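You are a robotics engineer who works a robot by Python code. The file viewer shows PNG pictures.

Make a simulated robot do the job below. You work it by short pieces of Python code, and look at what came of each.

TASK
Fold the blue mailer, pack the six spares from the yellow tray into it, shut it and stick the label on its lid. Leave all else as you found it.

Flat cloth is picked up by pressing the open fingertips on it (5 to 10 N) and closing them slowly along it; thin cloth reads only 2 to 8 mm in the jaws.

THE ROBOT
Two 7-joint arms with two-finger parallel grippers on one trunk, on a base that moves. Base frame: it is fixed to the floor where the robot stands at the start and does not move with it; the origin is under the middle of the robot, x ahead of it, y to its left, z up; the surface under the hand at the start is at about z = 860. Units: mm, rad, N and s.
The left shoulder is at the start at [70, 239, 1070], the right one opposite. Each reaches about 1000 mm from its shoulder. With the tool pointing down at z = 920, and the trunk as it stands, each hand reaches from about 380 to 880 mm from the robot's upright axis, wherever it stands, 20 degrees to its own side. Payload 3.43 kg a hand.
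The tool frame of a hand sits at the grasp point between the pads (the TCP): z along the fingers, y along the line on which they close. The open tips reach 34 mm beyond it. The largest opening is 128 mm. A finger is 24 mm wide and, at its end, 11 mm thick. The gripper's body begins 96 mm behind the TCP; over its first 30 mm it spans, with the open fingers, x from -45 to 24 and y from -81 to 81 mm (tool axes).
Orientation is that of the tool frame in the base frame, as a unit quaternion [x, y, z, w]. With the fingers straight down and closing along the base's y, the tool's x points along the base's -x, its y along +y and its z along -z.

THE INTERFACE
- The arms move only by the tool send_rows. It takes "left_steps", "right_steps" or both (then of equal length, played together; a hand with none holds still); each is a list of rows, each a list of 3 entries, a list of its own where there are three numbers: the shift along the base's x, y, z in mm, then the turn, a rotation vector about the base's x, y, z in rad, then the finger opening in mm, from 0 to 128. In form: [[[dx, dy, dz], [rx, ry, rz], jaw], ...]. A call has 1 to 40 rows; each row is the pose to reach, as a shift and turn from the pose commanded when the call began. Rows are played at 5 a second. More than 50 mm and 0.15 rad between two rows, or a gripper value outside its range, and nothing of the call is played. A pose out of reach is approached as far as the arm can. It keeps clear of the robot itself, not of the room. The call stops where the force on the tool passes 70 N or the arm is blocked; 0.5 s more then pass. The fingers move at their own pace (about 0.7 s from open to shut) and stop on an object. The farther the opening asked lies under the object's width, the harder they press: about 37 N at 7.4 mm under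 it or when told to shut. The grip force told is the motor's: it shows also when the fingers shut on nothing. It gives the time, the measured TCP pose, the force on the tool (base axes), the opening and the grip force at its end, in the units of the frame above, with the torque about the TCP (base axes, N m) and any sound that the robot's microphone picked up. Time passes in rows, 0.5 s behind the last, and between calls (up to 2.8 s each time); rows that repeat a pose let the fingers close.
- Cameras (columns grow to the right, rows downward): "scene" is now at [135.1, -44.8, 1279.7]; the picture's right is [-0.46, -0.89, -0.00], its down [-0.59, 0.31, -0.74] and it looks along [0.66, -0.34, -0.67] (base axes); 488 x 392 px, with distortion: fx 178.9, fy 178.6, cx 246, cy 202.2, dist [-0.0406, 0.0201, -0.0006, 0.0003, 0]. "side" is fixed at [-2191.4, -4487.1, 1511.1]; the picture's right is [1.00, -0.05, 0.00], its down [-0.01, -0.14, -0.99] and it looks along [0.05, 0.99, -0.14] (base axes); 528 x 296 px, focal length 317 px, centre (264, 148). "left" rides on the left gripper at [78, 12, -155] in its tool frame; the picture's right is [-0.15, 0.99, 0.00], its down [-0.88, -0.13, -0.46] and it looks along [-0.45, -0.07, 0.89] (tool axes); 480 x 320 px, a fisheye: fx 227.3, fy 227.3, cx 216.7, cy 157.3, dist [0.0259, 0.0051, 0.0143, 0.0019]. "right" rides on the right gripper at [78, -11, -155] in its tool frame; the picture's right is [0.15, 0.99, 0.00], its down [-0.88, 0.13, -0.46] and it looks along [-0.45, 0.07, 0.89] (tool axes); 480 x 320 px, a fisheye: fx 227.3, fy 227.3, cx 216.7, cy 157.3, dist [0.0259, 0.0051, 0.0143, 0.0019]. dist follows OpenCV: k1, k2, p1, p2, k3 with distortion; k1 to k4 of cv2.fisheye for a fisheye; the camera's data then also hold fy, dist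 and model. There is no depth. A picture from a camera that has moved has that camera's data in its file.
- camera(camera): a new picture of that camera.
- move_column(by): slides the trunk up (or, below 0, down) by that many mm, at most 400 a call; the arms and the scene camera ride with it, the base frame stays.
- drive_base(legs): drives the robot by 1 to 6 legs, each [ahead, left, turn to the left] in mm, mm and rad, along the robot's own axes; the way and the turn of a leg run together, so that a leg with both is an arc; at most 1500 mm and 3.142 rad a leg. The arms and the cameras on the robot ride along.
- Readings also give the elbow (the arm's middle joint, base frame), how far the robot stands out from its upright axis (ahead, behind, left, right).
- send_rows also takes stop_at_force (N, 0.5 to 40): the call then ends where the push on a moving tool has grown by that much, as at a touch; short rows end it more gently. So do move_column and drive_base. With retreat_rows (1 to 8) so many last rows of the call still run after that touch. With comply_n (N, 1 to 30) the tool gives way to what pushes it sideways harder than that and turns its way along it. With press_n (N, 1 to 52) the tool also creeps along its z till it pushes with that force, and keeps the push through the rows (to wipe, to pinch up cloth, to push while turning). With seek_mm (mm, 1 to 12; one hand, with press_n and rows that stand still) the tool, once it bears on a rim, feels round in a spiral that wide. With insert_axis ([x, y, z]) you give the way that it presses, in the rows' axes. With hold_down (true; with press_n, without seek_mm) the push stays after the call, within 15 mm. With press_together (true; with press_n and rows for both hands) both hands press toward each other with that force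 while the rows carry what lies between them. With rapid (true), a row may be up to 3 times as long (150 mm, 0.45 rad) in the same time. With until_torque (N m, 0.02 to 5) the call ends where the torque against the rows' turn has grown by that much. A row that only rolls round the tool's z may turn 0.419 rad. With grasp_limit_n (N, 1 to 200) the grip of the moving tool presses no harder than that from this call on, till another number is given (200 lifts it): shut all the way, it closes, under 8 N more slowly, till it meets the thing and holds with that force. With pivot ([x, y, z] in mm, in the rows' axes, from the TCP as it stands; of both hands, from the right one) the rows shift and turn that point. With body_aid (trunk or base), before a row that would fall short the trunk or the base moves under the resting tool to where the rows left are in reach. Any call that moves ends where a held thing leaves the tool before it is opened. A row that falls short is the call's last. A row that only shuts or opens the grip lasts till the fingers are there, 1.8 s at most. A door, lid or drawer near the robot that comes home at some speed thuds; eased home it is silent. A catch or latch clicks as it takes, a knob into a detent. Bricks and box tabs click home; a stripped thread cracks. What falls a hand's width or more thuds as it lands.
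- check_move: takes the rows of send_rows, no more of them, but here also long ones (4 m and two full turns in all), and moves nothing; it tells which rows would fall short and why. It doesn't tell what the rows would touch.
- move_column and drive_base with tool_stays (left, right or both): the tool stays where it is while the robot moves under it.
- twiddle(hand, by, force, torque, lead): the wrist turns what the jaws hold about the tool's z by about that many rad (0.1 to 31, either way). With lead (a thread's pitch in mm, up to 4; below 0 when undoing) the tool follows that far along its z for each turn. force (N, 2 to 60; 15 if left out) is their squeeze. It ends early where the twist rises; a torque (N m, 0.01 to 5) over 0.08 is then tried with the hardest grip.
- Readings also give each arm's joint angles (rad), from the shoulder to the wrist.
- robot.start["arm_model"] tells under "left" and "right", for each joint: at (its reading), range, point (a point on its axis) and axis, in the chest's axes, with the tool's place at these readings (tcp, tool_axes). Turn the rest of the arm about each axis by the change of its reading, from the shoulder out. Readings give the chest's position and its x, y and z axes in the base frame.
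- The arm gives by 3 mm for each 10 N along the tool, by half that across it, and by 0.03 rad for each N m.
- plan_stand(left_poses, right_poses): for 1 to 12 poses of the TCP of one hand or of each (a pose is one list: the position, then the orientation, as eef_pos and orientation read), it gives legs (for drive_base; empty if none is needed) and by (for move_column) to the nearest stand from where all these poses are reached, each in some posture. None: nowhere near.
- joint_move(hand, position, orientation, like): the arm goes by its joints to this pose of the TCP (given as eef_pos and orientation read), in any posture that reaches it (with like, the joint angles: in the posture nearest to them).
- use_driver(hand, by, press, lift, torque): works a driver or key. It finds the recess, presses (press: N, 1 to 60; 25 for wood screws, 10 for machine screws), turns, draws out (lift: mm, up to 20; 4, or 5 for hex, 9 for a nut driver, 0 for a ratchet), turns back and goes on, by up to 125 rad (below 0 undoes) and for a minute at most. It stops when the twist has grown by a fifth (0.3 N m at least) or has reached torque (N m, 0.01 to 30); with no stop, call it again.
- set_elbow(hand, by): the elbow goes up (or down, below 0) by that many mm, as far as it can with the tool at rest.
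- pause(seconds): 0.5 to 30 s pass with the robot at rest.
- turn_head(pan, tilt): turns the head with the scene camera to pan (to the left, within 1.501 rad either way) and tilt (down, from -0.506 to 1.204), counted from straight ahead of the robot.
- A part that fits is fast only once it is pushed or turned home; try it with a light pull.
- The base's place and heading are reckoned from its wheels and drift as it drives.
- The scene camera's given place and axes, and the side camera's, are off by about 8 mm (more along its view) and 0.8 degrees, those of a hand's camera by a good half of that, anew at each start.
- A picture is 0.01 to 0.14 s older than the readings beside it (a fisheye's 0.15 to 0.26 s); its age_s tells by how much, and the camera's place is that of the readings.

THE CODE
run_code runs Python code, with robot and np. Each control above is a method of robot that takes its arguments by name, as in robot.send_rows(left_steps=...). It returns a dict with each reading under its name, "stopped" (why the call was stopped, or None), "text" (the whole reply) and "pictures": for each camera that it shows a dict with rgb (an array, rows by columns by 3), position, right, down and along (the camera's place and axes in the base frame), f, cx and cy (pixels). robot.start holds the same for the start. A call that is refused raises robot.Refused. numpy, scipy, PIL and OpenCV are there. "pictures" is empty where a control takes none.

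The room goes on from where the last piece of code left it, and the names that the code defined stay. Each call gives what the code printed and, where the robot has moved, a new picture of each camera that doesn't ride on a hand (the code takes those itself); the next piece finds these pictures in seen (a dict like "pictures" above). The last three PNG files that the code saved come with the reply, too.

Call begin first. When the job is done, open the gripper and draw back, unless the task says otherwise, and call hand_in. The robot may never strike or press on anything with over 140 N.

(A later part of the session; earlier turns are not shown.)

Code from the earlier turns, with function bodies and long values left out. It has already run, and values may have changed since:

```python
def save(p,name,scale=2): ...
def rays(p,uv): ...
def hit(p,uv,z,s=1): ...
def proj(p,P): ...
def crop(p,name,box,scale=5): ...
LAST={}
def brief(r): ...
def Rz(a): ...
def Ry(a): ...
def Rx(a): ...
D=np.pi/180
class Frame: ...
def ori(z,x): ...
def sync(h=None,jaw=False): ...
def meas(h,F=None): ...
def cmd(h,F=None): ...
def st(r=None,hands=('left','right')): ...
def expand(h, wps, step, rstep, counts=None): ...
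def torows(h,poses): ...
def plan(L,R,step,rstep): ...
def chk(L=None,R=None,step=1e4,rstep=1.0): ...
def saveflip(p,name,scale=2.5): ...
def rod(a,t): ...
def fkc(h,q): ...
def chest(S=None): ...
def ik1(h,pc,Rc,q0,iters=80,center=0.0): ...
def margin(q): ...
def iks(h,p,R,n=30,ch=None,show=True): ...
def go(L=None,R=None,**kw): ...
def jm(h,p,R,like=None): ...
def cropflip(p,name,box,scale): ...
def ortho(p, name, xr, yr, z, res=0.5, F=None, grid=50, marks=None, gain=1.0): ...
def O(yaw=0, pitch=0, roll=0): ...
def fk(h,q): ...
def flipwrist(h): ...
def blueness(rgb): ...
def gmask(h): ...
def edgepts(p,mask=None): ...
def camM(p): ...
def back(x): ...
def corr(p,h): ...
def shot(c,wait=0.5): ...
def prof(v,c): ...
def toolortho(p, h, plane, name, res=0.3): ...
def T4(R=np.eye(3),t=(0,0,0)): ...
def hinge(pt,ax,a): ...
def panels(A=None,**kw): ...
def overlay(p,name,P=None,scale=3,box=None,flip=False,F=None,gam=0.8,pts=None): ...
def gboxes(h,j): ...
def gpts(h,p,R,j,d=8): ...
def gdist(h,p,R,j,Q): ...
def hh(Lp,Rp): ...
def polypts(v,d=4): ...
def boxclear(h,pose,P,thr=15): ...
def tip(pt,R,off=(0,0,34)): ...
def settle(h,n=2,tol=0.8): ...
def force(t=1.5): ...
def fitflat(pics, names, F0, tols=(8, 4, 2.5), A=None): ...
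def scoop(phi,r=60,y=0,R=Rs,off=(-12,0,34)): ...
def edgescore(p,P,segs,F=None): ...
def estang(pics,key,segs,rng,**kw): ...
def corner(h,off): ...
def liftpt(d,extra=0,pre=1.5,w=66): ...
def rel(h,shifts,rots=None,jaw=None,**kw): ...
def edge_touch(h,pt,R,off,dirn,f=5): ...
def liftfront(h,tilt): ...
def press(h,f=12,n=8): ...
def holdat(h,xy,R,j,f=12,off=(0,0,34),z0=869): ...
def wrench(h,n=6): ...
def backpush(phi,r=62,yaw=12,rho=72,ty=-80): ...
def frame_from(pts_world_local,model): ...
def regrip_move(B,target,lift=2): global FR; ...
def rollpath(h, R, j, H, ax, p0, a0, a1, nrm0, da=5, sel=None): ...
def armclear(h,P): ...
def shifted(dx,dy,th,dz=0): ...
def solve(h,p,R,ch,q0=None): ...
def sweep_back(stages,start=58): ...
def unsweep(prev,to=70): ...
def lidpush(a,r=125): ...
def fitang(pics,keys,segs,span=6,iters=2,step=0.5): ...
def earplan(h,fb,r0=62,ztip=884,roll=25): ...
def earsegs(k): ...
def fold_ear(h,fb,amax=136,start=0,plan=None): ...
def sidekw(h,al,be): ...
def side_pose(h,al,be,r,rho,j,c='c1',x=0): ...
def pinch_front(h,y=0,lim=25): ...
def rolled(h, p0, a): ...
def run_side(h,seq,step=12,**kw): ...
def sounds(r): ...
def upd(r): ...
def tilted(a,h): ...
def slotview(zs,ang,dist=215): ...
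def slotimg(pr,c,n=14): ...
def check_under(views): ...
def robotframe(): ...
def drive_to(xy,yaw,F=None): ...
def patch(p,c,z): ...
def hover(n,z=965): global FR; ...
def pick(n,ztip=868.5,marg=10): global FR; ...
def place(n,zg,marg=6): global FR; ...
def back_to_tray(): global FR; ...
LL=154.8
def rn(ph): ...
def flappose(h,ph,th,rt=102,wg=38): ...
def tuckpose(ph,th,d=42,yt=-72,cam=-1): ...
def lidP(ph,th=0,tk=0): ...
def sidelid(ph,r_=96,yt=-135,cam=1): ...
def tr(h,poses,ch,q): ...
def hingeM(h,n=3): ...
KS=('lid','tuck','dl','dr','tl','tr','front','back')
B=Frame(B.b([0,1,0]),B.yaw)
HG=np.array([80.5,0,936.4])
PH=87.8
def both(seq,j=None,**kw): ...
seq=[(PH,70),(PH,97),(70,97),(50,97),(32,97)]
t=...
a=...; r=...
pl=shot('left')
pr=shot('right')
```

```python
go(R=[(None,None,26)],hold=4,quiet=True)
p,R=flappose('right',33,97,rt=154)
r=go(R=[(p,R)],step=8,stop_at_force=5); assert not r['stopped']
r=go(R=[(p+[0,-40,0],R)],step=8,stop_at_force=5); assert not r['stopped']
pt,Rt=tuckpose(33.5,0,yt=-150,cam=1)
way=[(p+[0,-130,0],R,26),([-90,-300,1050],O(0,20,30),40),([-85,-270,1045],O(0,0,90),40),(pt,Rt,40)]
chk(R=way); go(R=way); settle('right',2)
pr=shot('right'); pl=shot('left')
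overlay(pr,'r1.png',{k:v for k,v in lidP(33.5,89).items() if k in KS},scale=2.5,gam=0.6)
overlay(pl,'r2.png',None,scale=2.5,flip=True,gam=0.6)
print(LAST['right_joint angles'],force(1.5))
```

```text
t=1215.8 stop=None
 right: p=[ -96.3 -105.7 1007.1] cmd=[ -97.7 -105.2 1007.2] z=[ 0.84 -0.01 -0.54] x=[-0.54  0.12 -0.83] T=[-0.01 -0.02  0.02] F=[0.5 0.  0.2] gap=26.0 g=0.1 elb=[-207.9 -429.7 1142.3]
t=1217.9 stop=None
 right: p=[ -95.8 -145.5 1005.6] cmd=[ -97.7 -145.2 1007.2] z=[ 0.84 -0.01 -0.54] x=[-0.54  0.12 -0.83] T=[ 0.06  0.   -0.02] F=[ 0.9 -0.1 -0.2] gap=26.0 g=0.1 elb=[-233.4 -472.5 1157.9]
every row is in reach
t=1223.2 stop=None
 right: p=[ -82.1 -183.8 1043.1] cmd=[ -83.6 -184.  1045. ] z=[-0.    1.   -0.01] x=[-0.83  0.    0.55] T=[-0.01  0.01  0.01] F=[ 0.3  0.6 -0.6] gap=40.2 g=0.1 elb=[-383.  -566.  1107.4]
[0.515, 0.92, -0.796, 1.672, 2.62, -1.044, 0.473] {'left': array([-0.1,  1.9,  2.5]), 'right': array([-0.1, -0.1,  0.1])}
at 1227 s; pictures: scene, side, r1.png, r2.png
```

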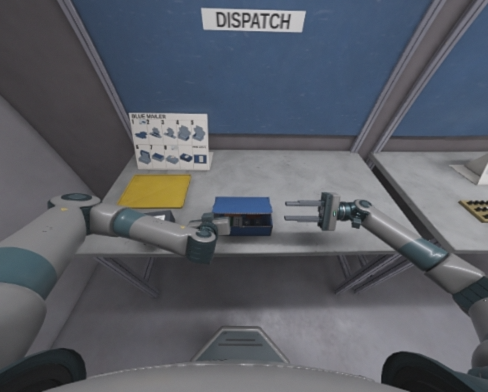

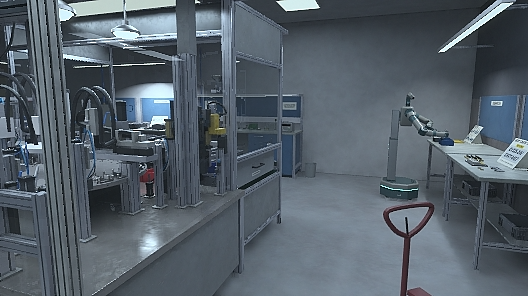

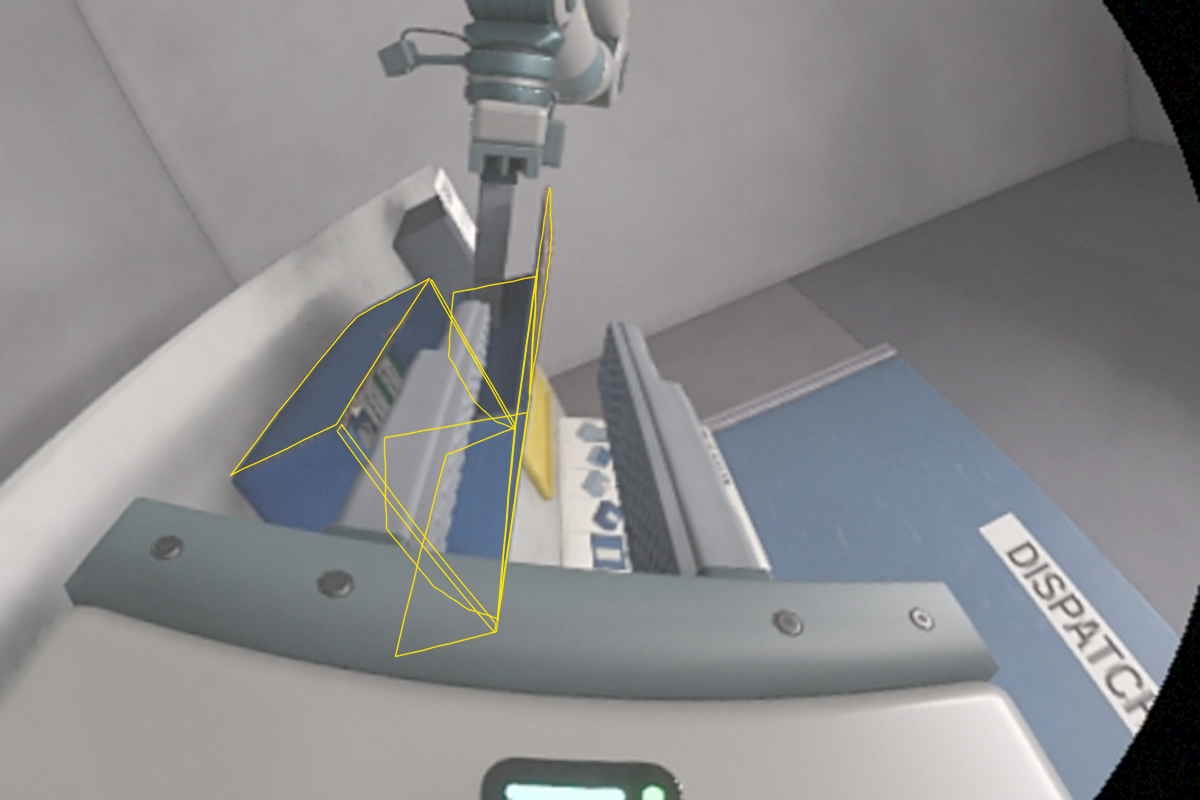

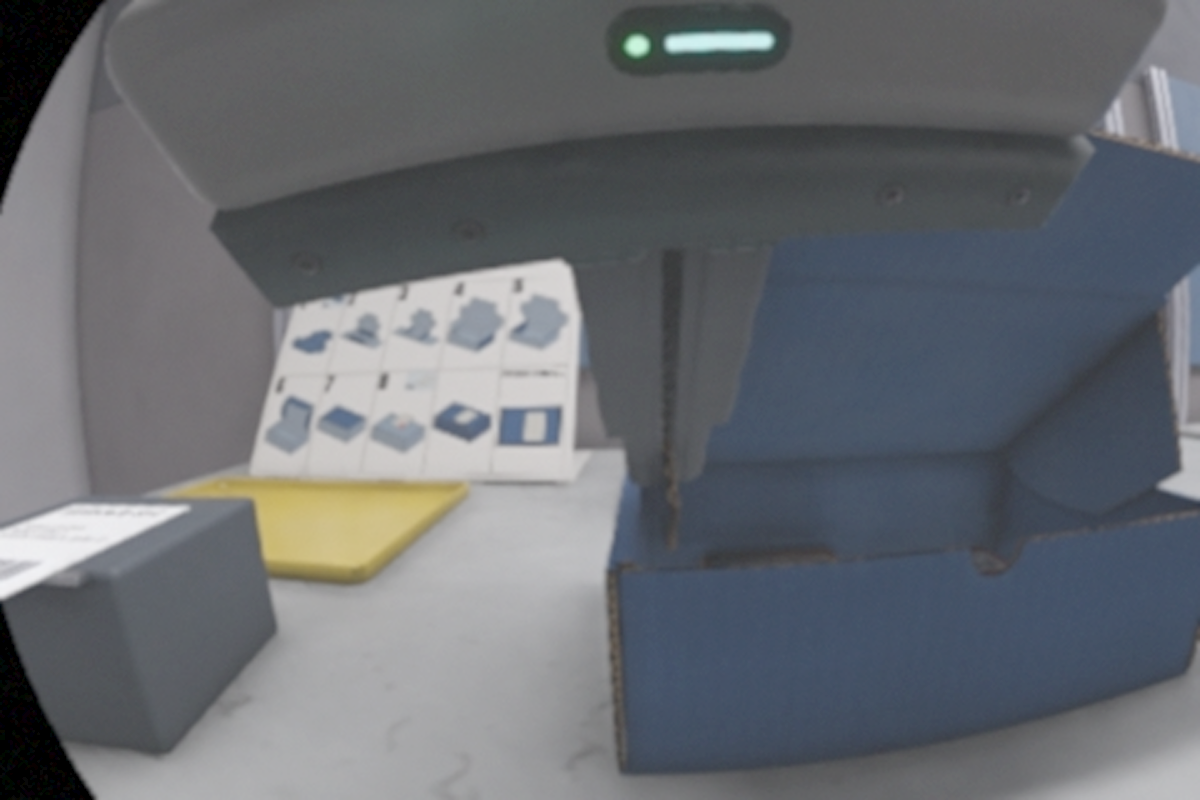

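```python
def tk(ph,th): return tuckpose(ph,th,yt=-74,cam=1)
r=go(R=[tk(33.5,0)+(36,)],step=10,stop_at_force=4); assert not r['stopped']
settle('right',2)
go(R=[(None,None,0)],hold=7,grasp_limit_n=22)
go(L=[(None,None,26)],hold=4,quiet=True)
p,R=flappose('left',33,97,rt=154)
r=go(L=[(p,R)],step=8,stop_at_force=5); assert not r['stopped']
r=go(L=[(p+[0,40,0],R)],step=8,stop_at_force=5); assert not r['stopped']
go(L=[(p+[0,110,20],R,26),([-90,260,1090],O(-30,25),128)]); sync('left')
hingeM('right')
pl=shot('left'); pr=shot('right')
overlay(pl,'r1.png',{k:v for k,v in lidP(33.5,89).items() if k in KS},scale=2.5,gam=0.6,flip=True)
overlay(pr,'r2.png',None,scale=2.5,gam=0.6)
```

```text
t=1230.4 stop=None
 right: p=[ -84.4 -108.9 1045.5] cmd=[ -83.6 -108.  1045. ] z=[ 0.  1. -0.] x=[-0.83  0.    0.55] T=[ 0.02  0.01 -0.03] F=[-0.2 -0.9  0.4] gap=35.9 g=0.1 elb=[-372.  -532.5 1071.1]
t=1234.3 stop=None
 right: p=[ -83.3 -109.9 1046. ] cmd=[ -83.6 -108.  1045. ] z=[ 0.  1. -0.] x=[-0.83  0.    0.56] T=[-0.05  0.17  0.  ] F=[-2.4 -0.9 -0.5] gap=1.9 g=21.4 elb=[-368.4 -530.7 1070.7]
t=1239.1 stop=None
 left: p=[ -98.9  104.6 1006.4] cmd=[ -97.7  105.2 1007.2] z=[ 0.84  0.   -0.55] x=[-0.54 -0.12 -0.83] T=[-0.    0.03  0.01] F=[ 0.6 -0.4  0.2] gap=26.5 g=0.1 elb=[-197.   426.7 1147.8]
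t=1241.2 stop=None
 left: p=[ -99.2  143.7 1007.6] cmd=[ -97.7  145.2 1007.2] z=[ 0.84 -0.   -0.55] x=[-0.54 -0.13 -0.83] T=[-0.02 -0.01 -0.04] F=[-0.5  0.4 -0.9] gap=26.5 g=0.0 elb=[-212.1  470.1 1162.4]
t=1242.0 stop=None left hand out of reach, approached as far as the arm can: row 2 (row 2: joint 4 at its end (1 is at the shoulder); short by 19.0 mm and 0.0 rad)
 left: p=[ -97.2  174.5 1015.6] cmd=[ -97.2  174.5 1015.6] z=[ 0.84  0.   -0.55] x=[-0.54 -0.13 -0.83] T=[ 0.01 -0.03  0.  ] F=[ 0.5 -0.9  0.7] gap=26.5 g=0.1 elb=[-229.7  505.  1179.5]
right F [-0.25 -0.65  0.93] T [ 0.    0.   -0.01] line thru [ -79.57 -110.9  1046.87]
   M about hinge y 0.129
at 1245 s; pictures: scene, side, r1.png, r2.png
```

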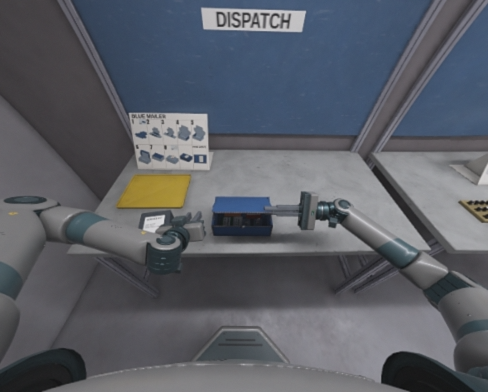

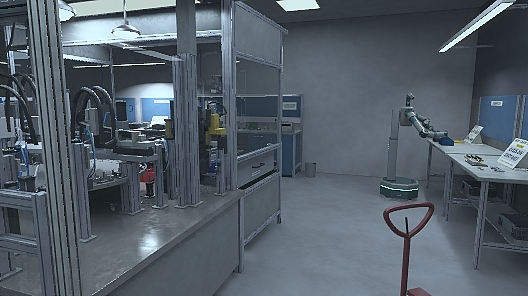

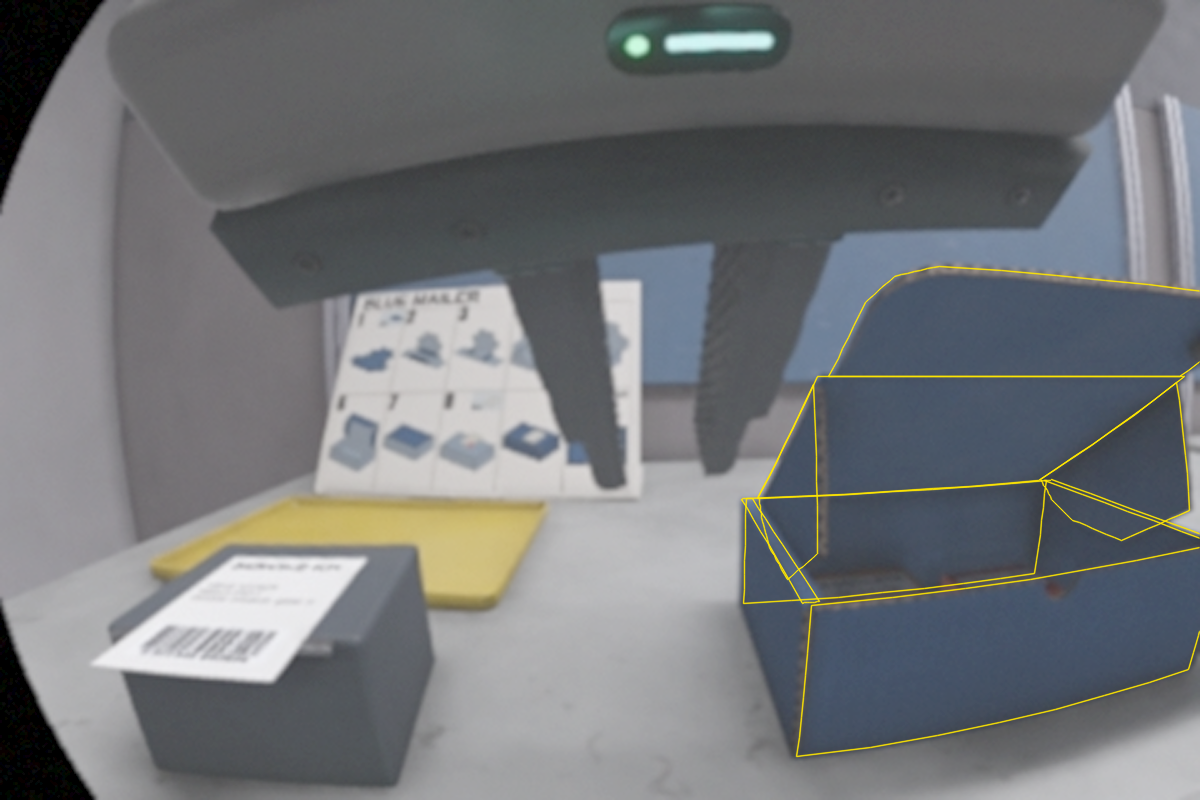

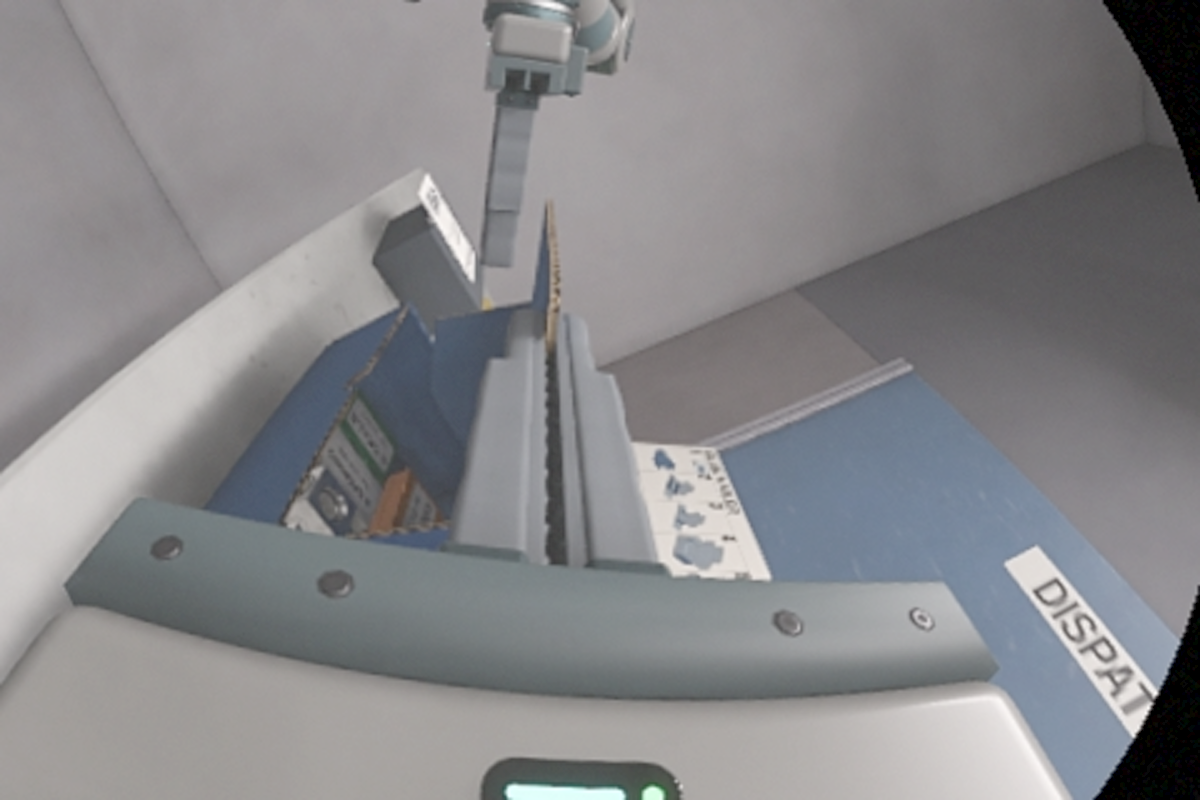

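```python
go(L=[([-50,200,1050],O(0,40),26),([-30,240,1060],O(-50,10),128)],quiet=True); sync('left')
for a in (26,19,12):
    r=go(R=[tk(x,0) for x in (a+5,a+2.5,a)],step=8,rstep=0.06,stop_at_force=8,quiet=True); assert not r['stopped']
    print(a); hingeM('right',2)
pl=shot('left'); overlay(pl,'r1.png',{k:v for k,v in lidP(12,89).items() if k in KS},scale=2.5,gam=0.6,flip=True)
for a in (19,26,32):
    r=go(R=[tk(x,0) for x in (a-4,a-2,a)],step=8,rstep=0.06,stop_at_force=8,quiet=True); assert not r['stopped']
    print(a); hingeM('right',2)
pl=shot('left'); overlay(pl,'r2.png',{k:v for k,v in lidP(32,89).items() if k in KS},scale=2.5,gam=0.6,flip=True)
```

```text
26
right F [-1.3  -2.13  2.38] T [ 0.06 -0.08  0.01] line thru [ -82.89  -95.92 1042.64]
   M about hinge y 0.231
19
right F [ 0.28 -2.09  0.8 ] T [ 0.18 -0.06  0.  ] line thru [ -96.7   -81.39 1071.24]
   M about hinge y 0.104
12
right F [-2.45 -0.29  1.75] T [ 0.18 -0.09  0.01] line thru [ -94.65  -68.68 1008.6 ]
   M about hinge y 0.141
19
right F [-1.35  0.19  0.51] T [ 0.08  0.04 -0.02] line thru [-117.73 -102.34  966.1 ]
   M about hinge y 0.050
26
right F [-2.3   0.4   0.61] T [ 0.02  0.05 -0.02] line thru [-102.95 -114.19 1002.04]
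   M about hinge y -0.042
32
right F [-0.25  0.37  0.21] T [-0.02  0.06 -0.01] line thru [-159.4  -138.94 1012.22]
   M about hinge y 0.066
at 1263 s; pictures: scene, side, r1.png, r2.png
```

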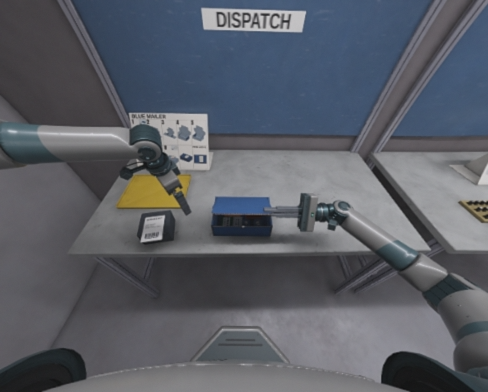

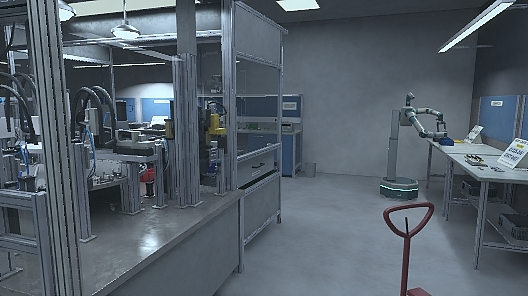

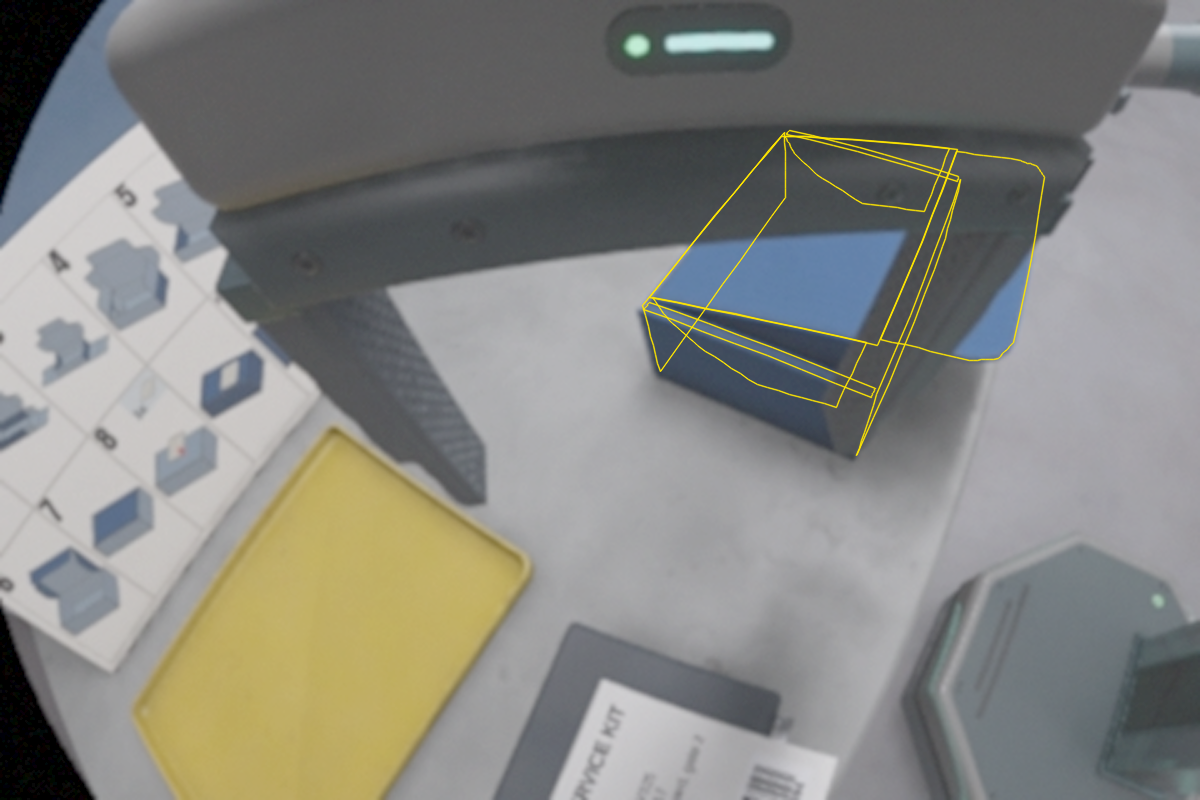

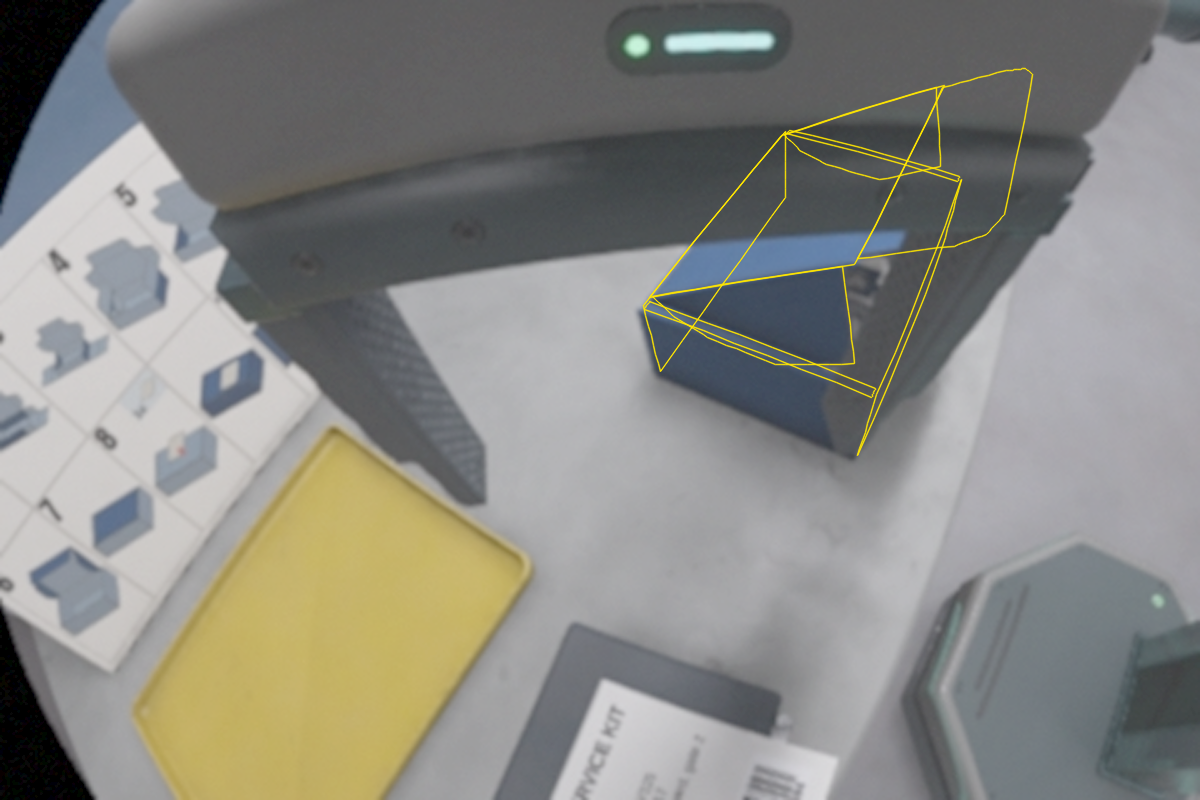

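```python
def tuckM(ph,n=2):
    F,T,p=wrench('right',n); c=HG+rn(ph)[0]*LL; M=T+np.cross((p-c)/1000,F); print('   M about tuck crease %.3f'%M[1]); return M[1]
print(boxclear('right',tk(32,86)+(3,),lidP(32,89,86)), gpts('right',*tk(32,86),3)[:,2].min())
chk(R=[tk(32,x) for x in (20,40,60,86)])
for t in (21,42,64,86):
    r=go(R=[tk(32,x) for x in (t-14,t-7,t)],step=8,rstep=0.13,stop_at_force=10); 
    if r['stopped']: break
    tuckM(32,1)
pr=shot('right'); overlay(pr,'r1.png',{k:v for k,v in lidP(32,89,t).items() if k in KS},scale=2.5,gam=0.6)
for t in (70,56):
    r=go(R=[tk(32,x) for x in (t+7,t)],step=8,rstep=0.13,stop_at_force=10,quiet=True); tuckM(32,2)
```

```text
{'tuck': (1.1, 5), 'dr': (6.2, 7)} 876.5064691168213
every row is in reach
t=1264.5 stop=None
 right: p=[ -92.5 -108.5 1027.2] cmd=[ -92.  -108.  1026.4] z=[ 0.01  1.   -0.  ] x=[-0.98  0.01  0.2 ] T=[0.06 0.24 0.05] F=[-1.6  1.7  0.9] gap=2.3 g=21.4 elb=[-385.3 -516.3 1043.4]
right F [-1.18  0.18 -0.19] T [0.06 0.26 0.  ] line thru [ -57.86 -116.98  804.92]
   M about tuck crease 0.246
t=1266.2 stop=None
 right: p=[ -92.1 -109.6 1010.6] cmd=[ -92.1 -108.  1011.1] z=[0. 1. 0.] x=[-0.99  0.   -0.17] T=[0.05 0.29 0.09] F=[-1.4 -1.2 -0.6] gap=2.3 g=22.1 elb=[-397.9 -498.8 1026.2]
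right F [-0.9  -2.04 -0.35] T [0.09 0.22 0.03] line thru [ -88.81 -110.67 1008.26]
   M about tuck crease 0.214
t=1268.0 stop=None
 right: p=[ -86.5 -108.   996. ] cmd=[ -86.4 -108.   996.2] z=[0. 1. 0.] x=[-0.85  0.   -0.52] T=[-0.02  0.34  0.25] F=[0.2 0.8 0.1] gap=2.3 g=21.8 elb=[-402.2 -481.2 1005.7]
right F [-0.21  0.26  0.01] T [-0.02  0.27  0.26] line thru [485.74 384.43 537.13]
   M about tuck crease 0.276
t=1270.0 stop=None
 right: p=[ -75.3 -107.9  983.2] cmd=[ -75.5 -108.   984.5] z=[0.01 1.   0.01] x=[-0.59  0.01 -0.8 ] T=[0.01 0.25 0.17] F=[ 0.5 -0.1  0.2] gap=2.3 g=22.0 elb=[-397.8 -454.5  990.8]
right F [-0.06 -0.21  0.04] T [0.08 0.25 0.16] line thru [-983.37  148.73 1044.38]
   M about tuck crease 0.253
right F [ 0.24 -0.19 -0.22] T [ 0.25  0.15 -0.06] line thru [ 217.36 -404.38 1593.57]
   M about tuck crease 0.134
right F [0.71 0.1  0.04] T [ 0.26  0.01 -0.25] line thru [-138.05  256.77  967.42]
   M about tuck crease 0.000
at 1275 s; pictures: scene, side, r1.png
```

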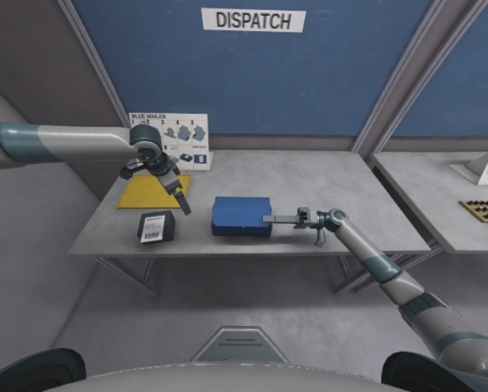

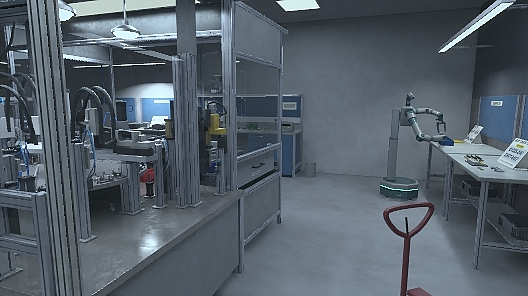

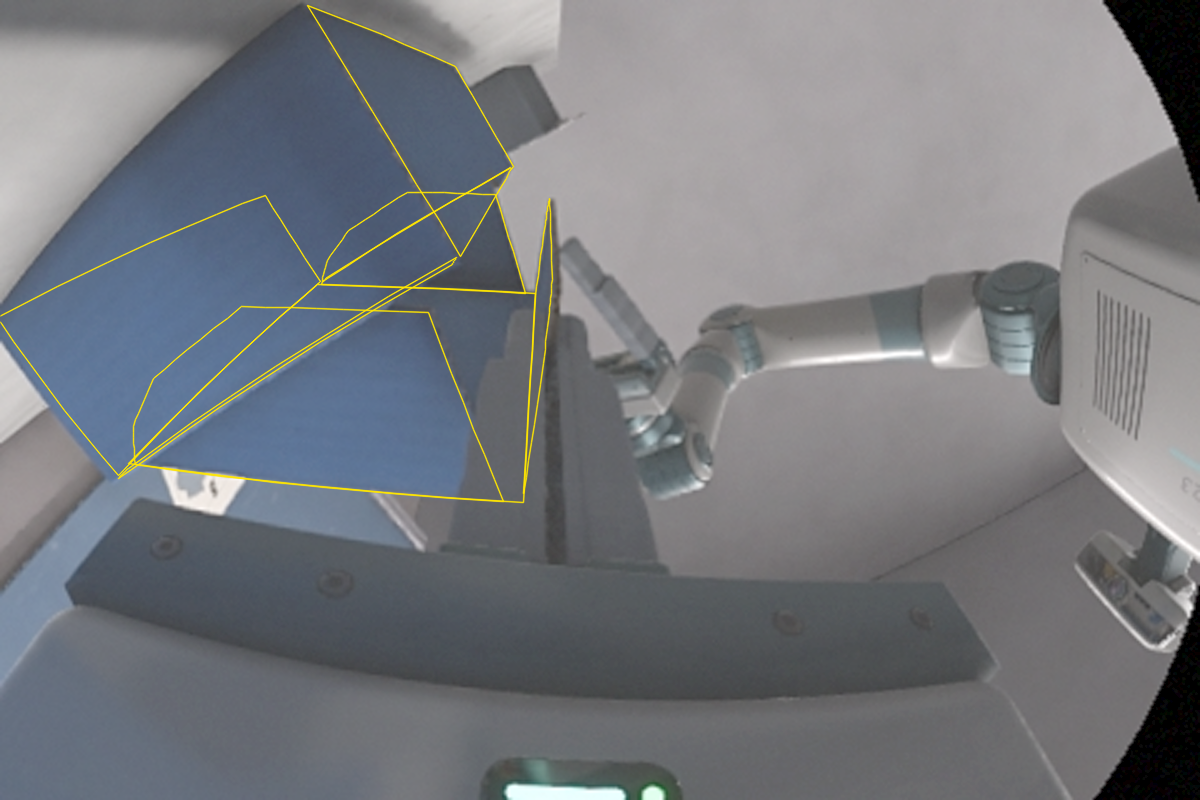

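```python
go(R=[(None,None,26)],hold=5,quiet=True); print(force(2))
pr=shot('right'); overlay(pr,'r1.png',{k:v for k,v in lidP(32,89,56).items() if k in KS},scale=2.5,gam=0.6)
```

```text
{'left': array([ 0.1, -0.1, -0.1]), 'right': array([0.2, 0.1, 0.1])}
at 1279 s; pictures: scene, side, r1.png
```

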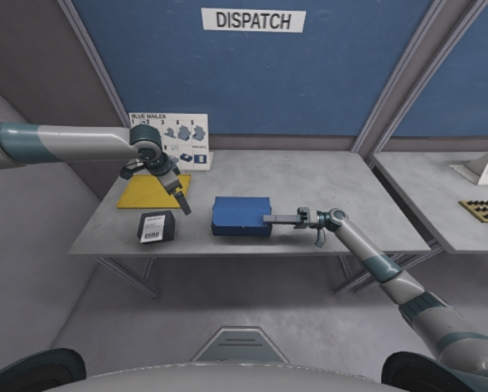

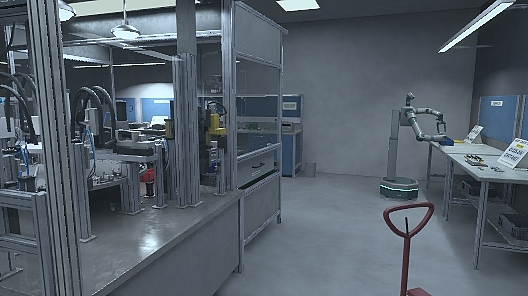

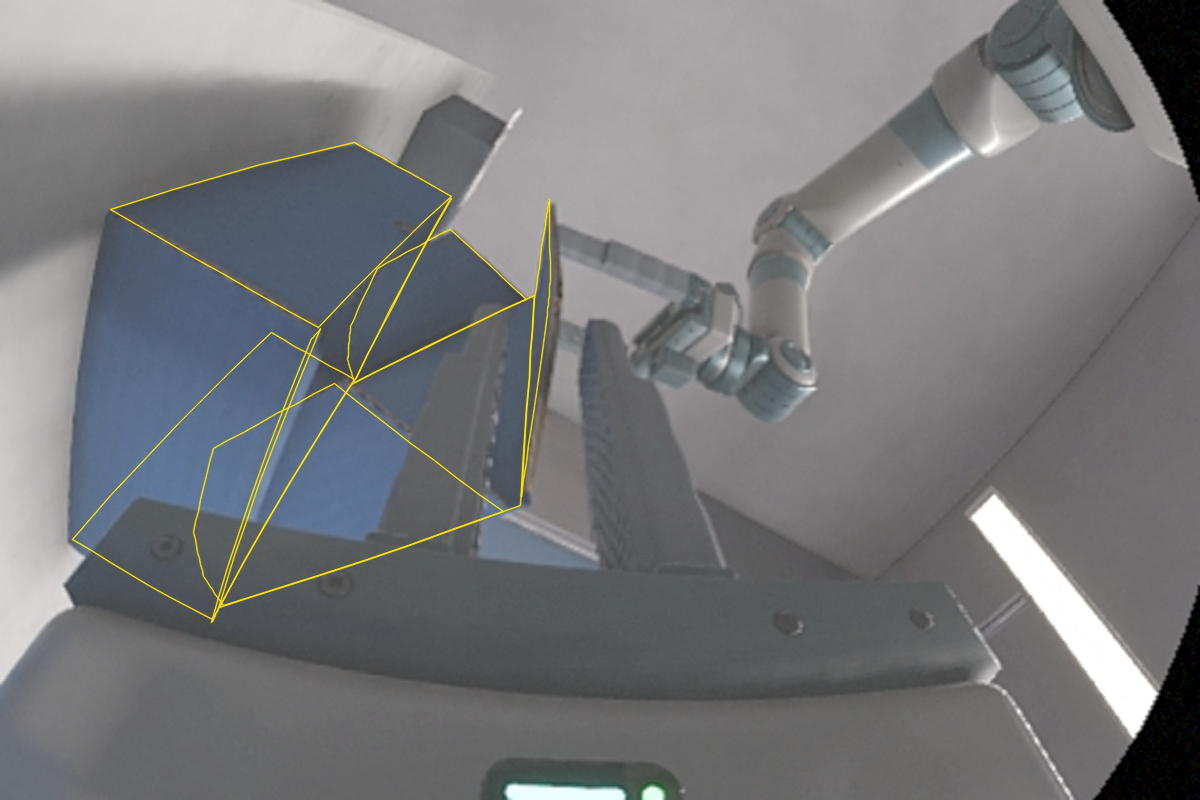

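```python
p,R=tk(32,56)
r=go(R=[(p+[0,-70,0],R)],step=12,stop_at_force=4); assert not r['stopped']
RP=O(0,15)
def pushpose(ph,th,d=42,off=0):
    r,n=rn(ph); t=r*np.cos(th*D)+n*np.sin(th*D); nt=-r*np.sin(th*D)+n*np.cos(th*D)
    return tip(HG+r*LL+t*d-nt*(1.4+off),RP,(-12,0,34)),RP
way=[(p+[0,-110,50],R,40),([-110,-230,1110],O(0,15,40),90),([-130,-100,1110],RP,90)]
chk(R=way); go(R=way); sync('right')
go(L=[([60,200,1090],O(-20),128),([110,0,1070],O(0),128),([104,0,985],O(0),128)]); settle('left',2)
pl=shot('left'); overlay(pl,'r1.png',{k:v for k,v in lidP(32,89,56).items() if k in KS},scale=2.5,gam=0.6,flip=True)
pr=shot('right'); overlay(pr,'r2.png',{k:v for k,v in lidP(32,89,56).items() if k in KS},scale=2.5,gam=0.6,flip=True)
for a in ((32,56),(30,100),(28,106),(20,103)):
    print(a,np.round(pushpose(*a)[0]),hh(([94.5,0,944],O(0),128),pushpose(*a)+(90,)),boxclear('right',pushpose(*a)+(90,),lidP(a[0],89,a[1])),lidP(a[0],89,a[1])['tuck'][3])
```

```text
t=1282.5 stop=None
 right: p=[ -90. -178. 1001.] cmd=[ -89.1 -178.  1001.3] z=[ 0.01  1.   -0.  ] x=[-0.92  0.   -0.4 ] T=[ 0.02 -0.02 -0.01] F=[ 0.4 -0.1  1.1] gap=26.1 g=0.1 elb=[-419.3 -513.6 1028.2]
every row is in reach
t=1287.0 stop=None
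 right: p=[-130.3  -99.9 1112.5] cmd=[-130. -100. 1110.] z=[ 0.26 -0.   -0.96] x=[-0.96 -0.   -0.26] T=[ 0.01 -0.01  0.  ] F=[-1.3 -0.5  0. ] gap=90.0 g=0.1 elb=[-165.4 -427.4 1258. ]
t=1290.6 stop=None
 left: p=[105.3  -0.8 984.9] cmd=[104.  -0. 985.] z=[-0.  0. -1.] x=[-1. -0.  0.] T=[-0.02  0.   -0.02] F=[0.2 0.2 0. ] gap=127.7 g=0.2 elb=[-110.3  255.6 1295.7]
(32, 56) [-110.    0. 1032.] 77.98710940209853 {'tuck': (1.2, 7)} [-114.7  -85.   990.2]
(30, 100) [ -90.    0. 1005.] 57.5120717903979 {'tuck': (0.9, 7)} [-77.8 -85.  948.6]
(28, 106) [-87.   0. 998.] 54.5529086257236 {'tuck': (0.9, 5)} [-71.1 -85.  941.2]
(20, 103) [-92.   0. 978.] 60.15914477825851 {'front': (8.7, 5), 'tuck': (0.9, 5)} [-73.9 -85.  920.5]
at 1293 s; pictures: scene, side, r1.png, r2.png
```

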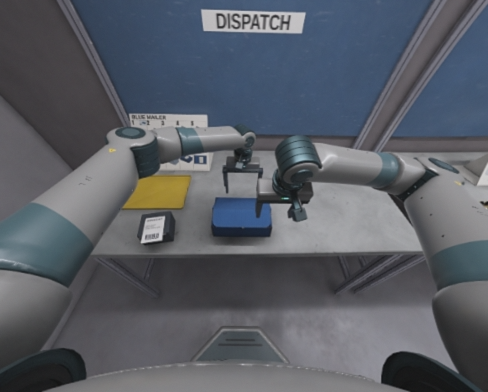

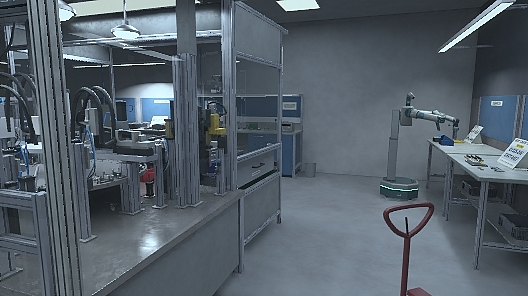

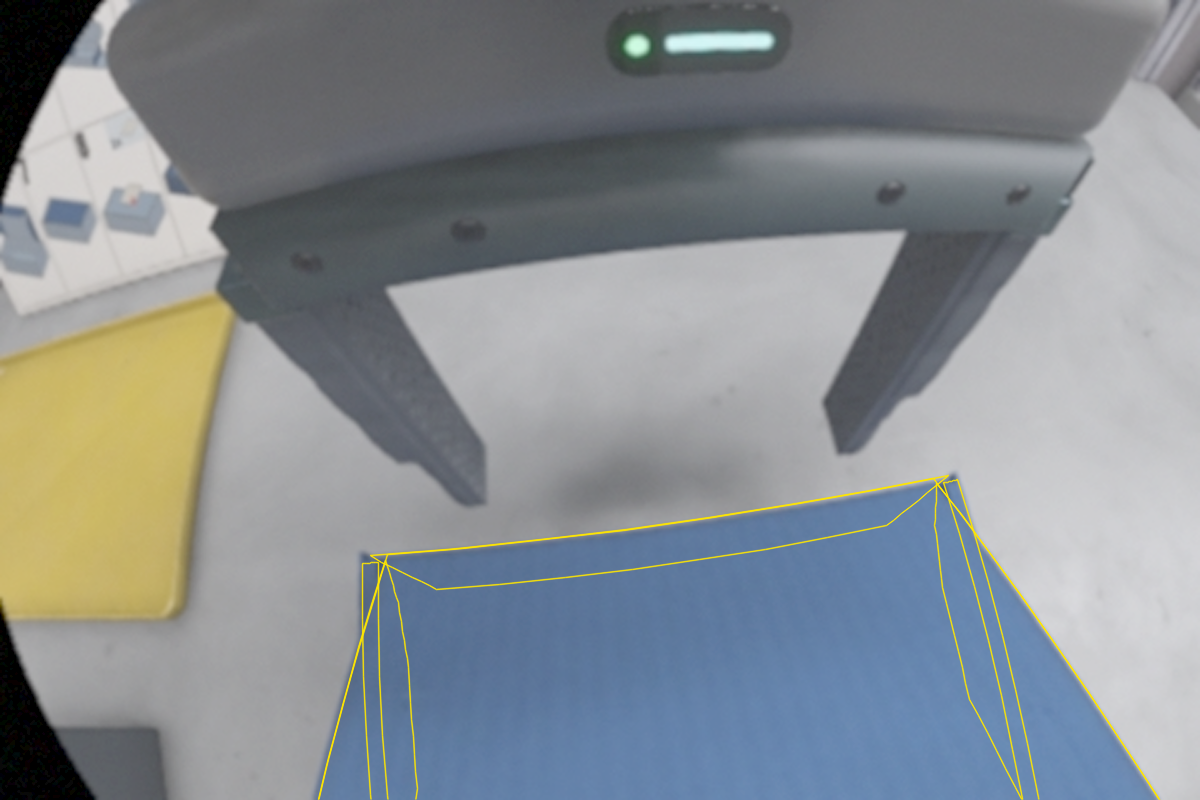

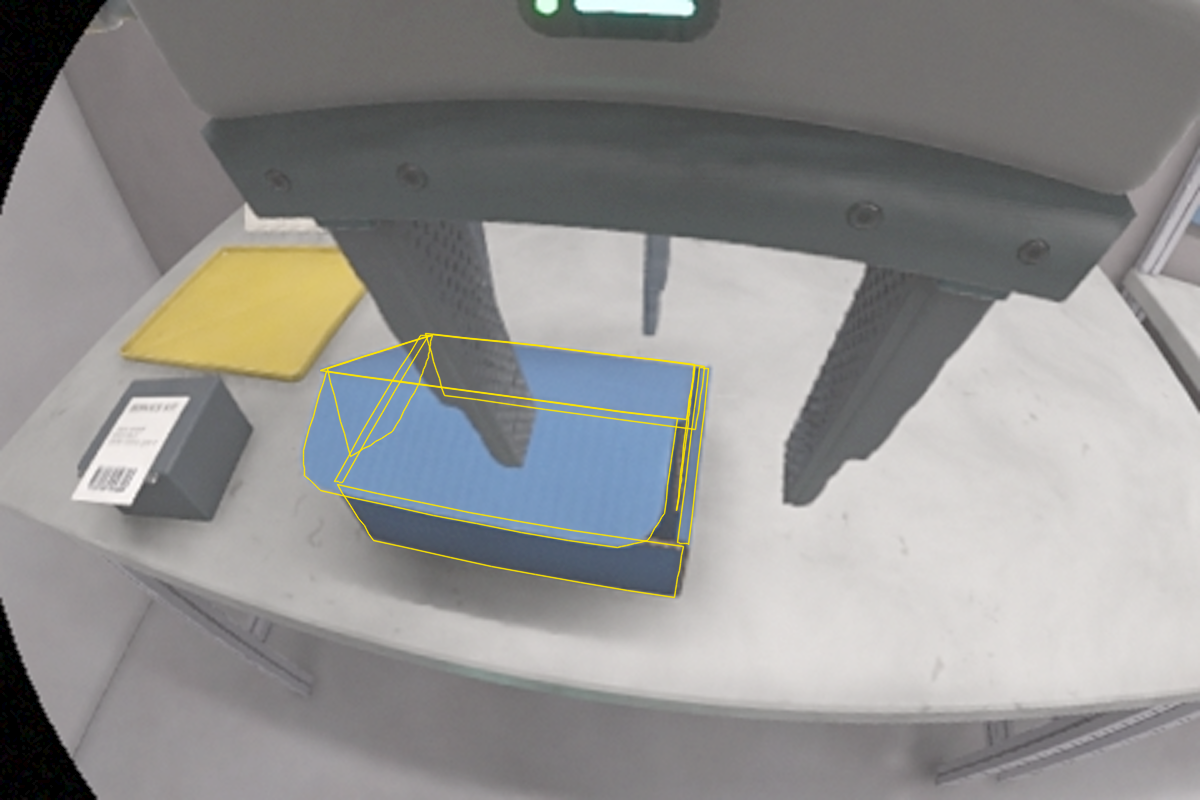

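```python
HG=np.array([79.6,0,936.4])
r=go(L=[([101,0,944],O(0))],step=8,stop_at_force=4,quiet=True); assert not r['stopped']
r=go(L=[([93.5,0,944],O(0))],step=1.5,stop_at_force=2); settle('left',2)
way=[(pushpose(32,56,off=45)[0],RP,90),(pushpose(32,56,off=6)[0],RP,90)]
chk(R=way+[pushpose(30,100),pushpose(20,103)])
go(R=way,step=25,quiet=True); settle('right',2)
path=[(32,56),(32,62),(31.8,68),(31.5,74),(31.2,80),(31,86),(30.6,92),(30.2,98),(29.6,103),(29,106)]
for k in (path[:4],path[4:7],path[7:]):
    r=go(R=[pushpose(*a) for a in k],step=3,stop_at_force=14); st(r,['left']) 
    if r['stopped']: break
pr=shot('right'); pl=shot('left')
overlay(pr,'r1.png',None,scale=2.5,gam=0.6,flip=True)
overlay(pr,'r2.png',{k:v for k,v in lidP(29,89,106).items() if k in KS},scale=2.5,gam=0.6,flip=True)
overlay(pl,'r3.png',{k:v for k,v in lidP(29,89,106).items() if k in KS},scale=2.5,gam=0.6,flip=True)
```

```text
t=1296.3 stop=None
 left: p=[ 94.5  -1.1 943.4] cmd=[ 93.5  -0.  944. ] z=[-0.  0. -1.] x=[-1. -0.  0.] T=[0. 0. 0.] F=[ 0.6 -0.2  0.5] gap=127.7 g=0.0 elb=[-114.   254.4 1271.8]
every row is in reach
t=1303.4 stop=None
 right: p=[-103.9    0.6 1019.1] cmd=[-104.7   -0.  1019.7] z=[ 0.26  0.   -0.97] x=[-0.97 -0.   -0.26] T=[-0.01  0.08  0.01] F=[-3.6  0.8  1.1] gap=90.0 g=0.0 elb=[-132.3 -335.8 1257.4]
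t=1303.4 stop=None
 left: p=[ 92.6  -0.7 943.3] cmd=[ 93.5  -0.  944. ] z=[ 0.  0. -1.] x=[-1. -0. -0.] T=[ 0.03 -0.1   0.  ] F=[ 3.5 -0.2  0.8] gap=127.7 g=0.1 elb=[-112.7  258.  1272.8]
t=1305.0 stop=None
 right: p=[ -95.8    1.7 1009.4] cmd=[ -95.4   -0.  1008.7] z=[ 0.26 -0.   -0.97] x=[-0.97 -0.   -0.26] T=[-0.02  0.09  0.02] F=[-3.6 -0.1  1.6] gap=90.0 g=0.1 elb=[-136.4 -335.3 1250. ]
t=1305.0 stop=None
 left: p=[ 92.6  -0.7 943.3] cmd=[ 93.5  -0.  944. ] z=[ 0.  0. -1.] x=[-1. -0. -0.] T=[-0.02 -0.12 -0.01] F=[ 2.9 -0.1  0.2] gap=127.7 g=0.0 elb=[-112.7  258.  1272.8]
t=1306.5 stop=None
 right: p=[ -89.9   -0.4 1002. ] cmd=[ -87.    -0.  1000.6] z=[ 0.25 -0.   -0.97] x=[-0.97 -0.   -0.25] T=[ 0.01  0.35 -0.02] F=[-14.8  -0.9   5.2] gap=90.0 g=0.1 elb=[-135.3 -338.7 1246.4]
t=1306.5 stop=None
 left: p=[ 94.4   1.  945.6] cmd=[ 93.5  -0.  944. ] z=[ 0.01  0.   -1.  ] x=[-1.   -0.   -0.01] T=[-0.07 -0.12 -0.01] F=[10.9  0.1 -1.5] gap=127.6 g=0.0 elb=[-113.4  255.5 1274.8]
at 1307 s; pictures: scene, side, r1.png, r2.png, r3.png
```

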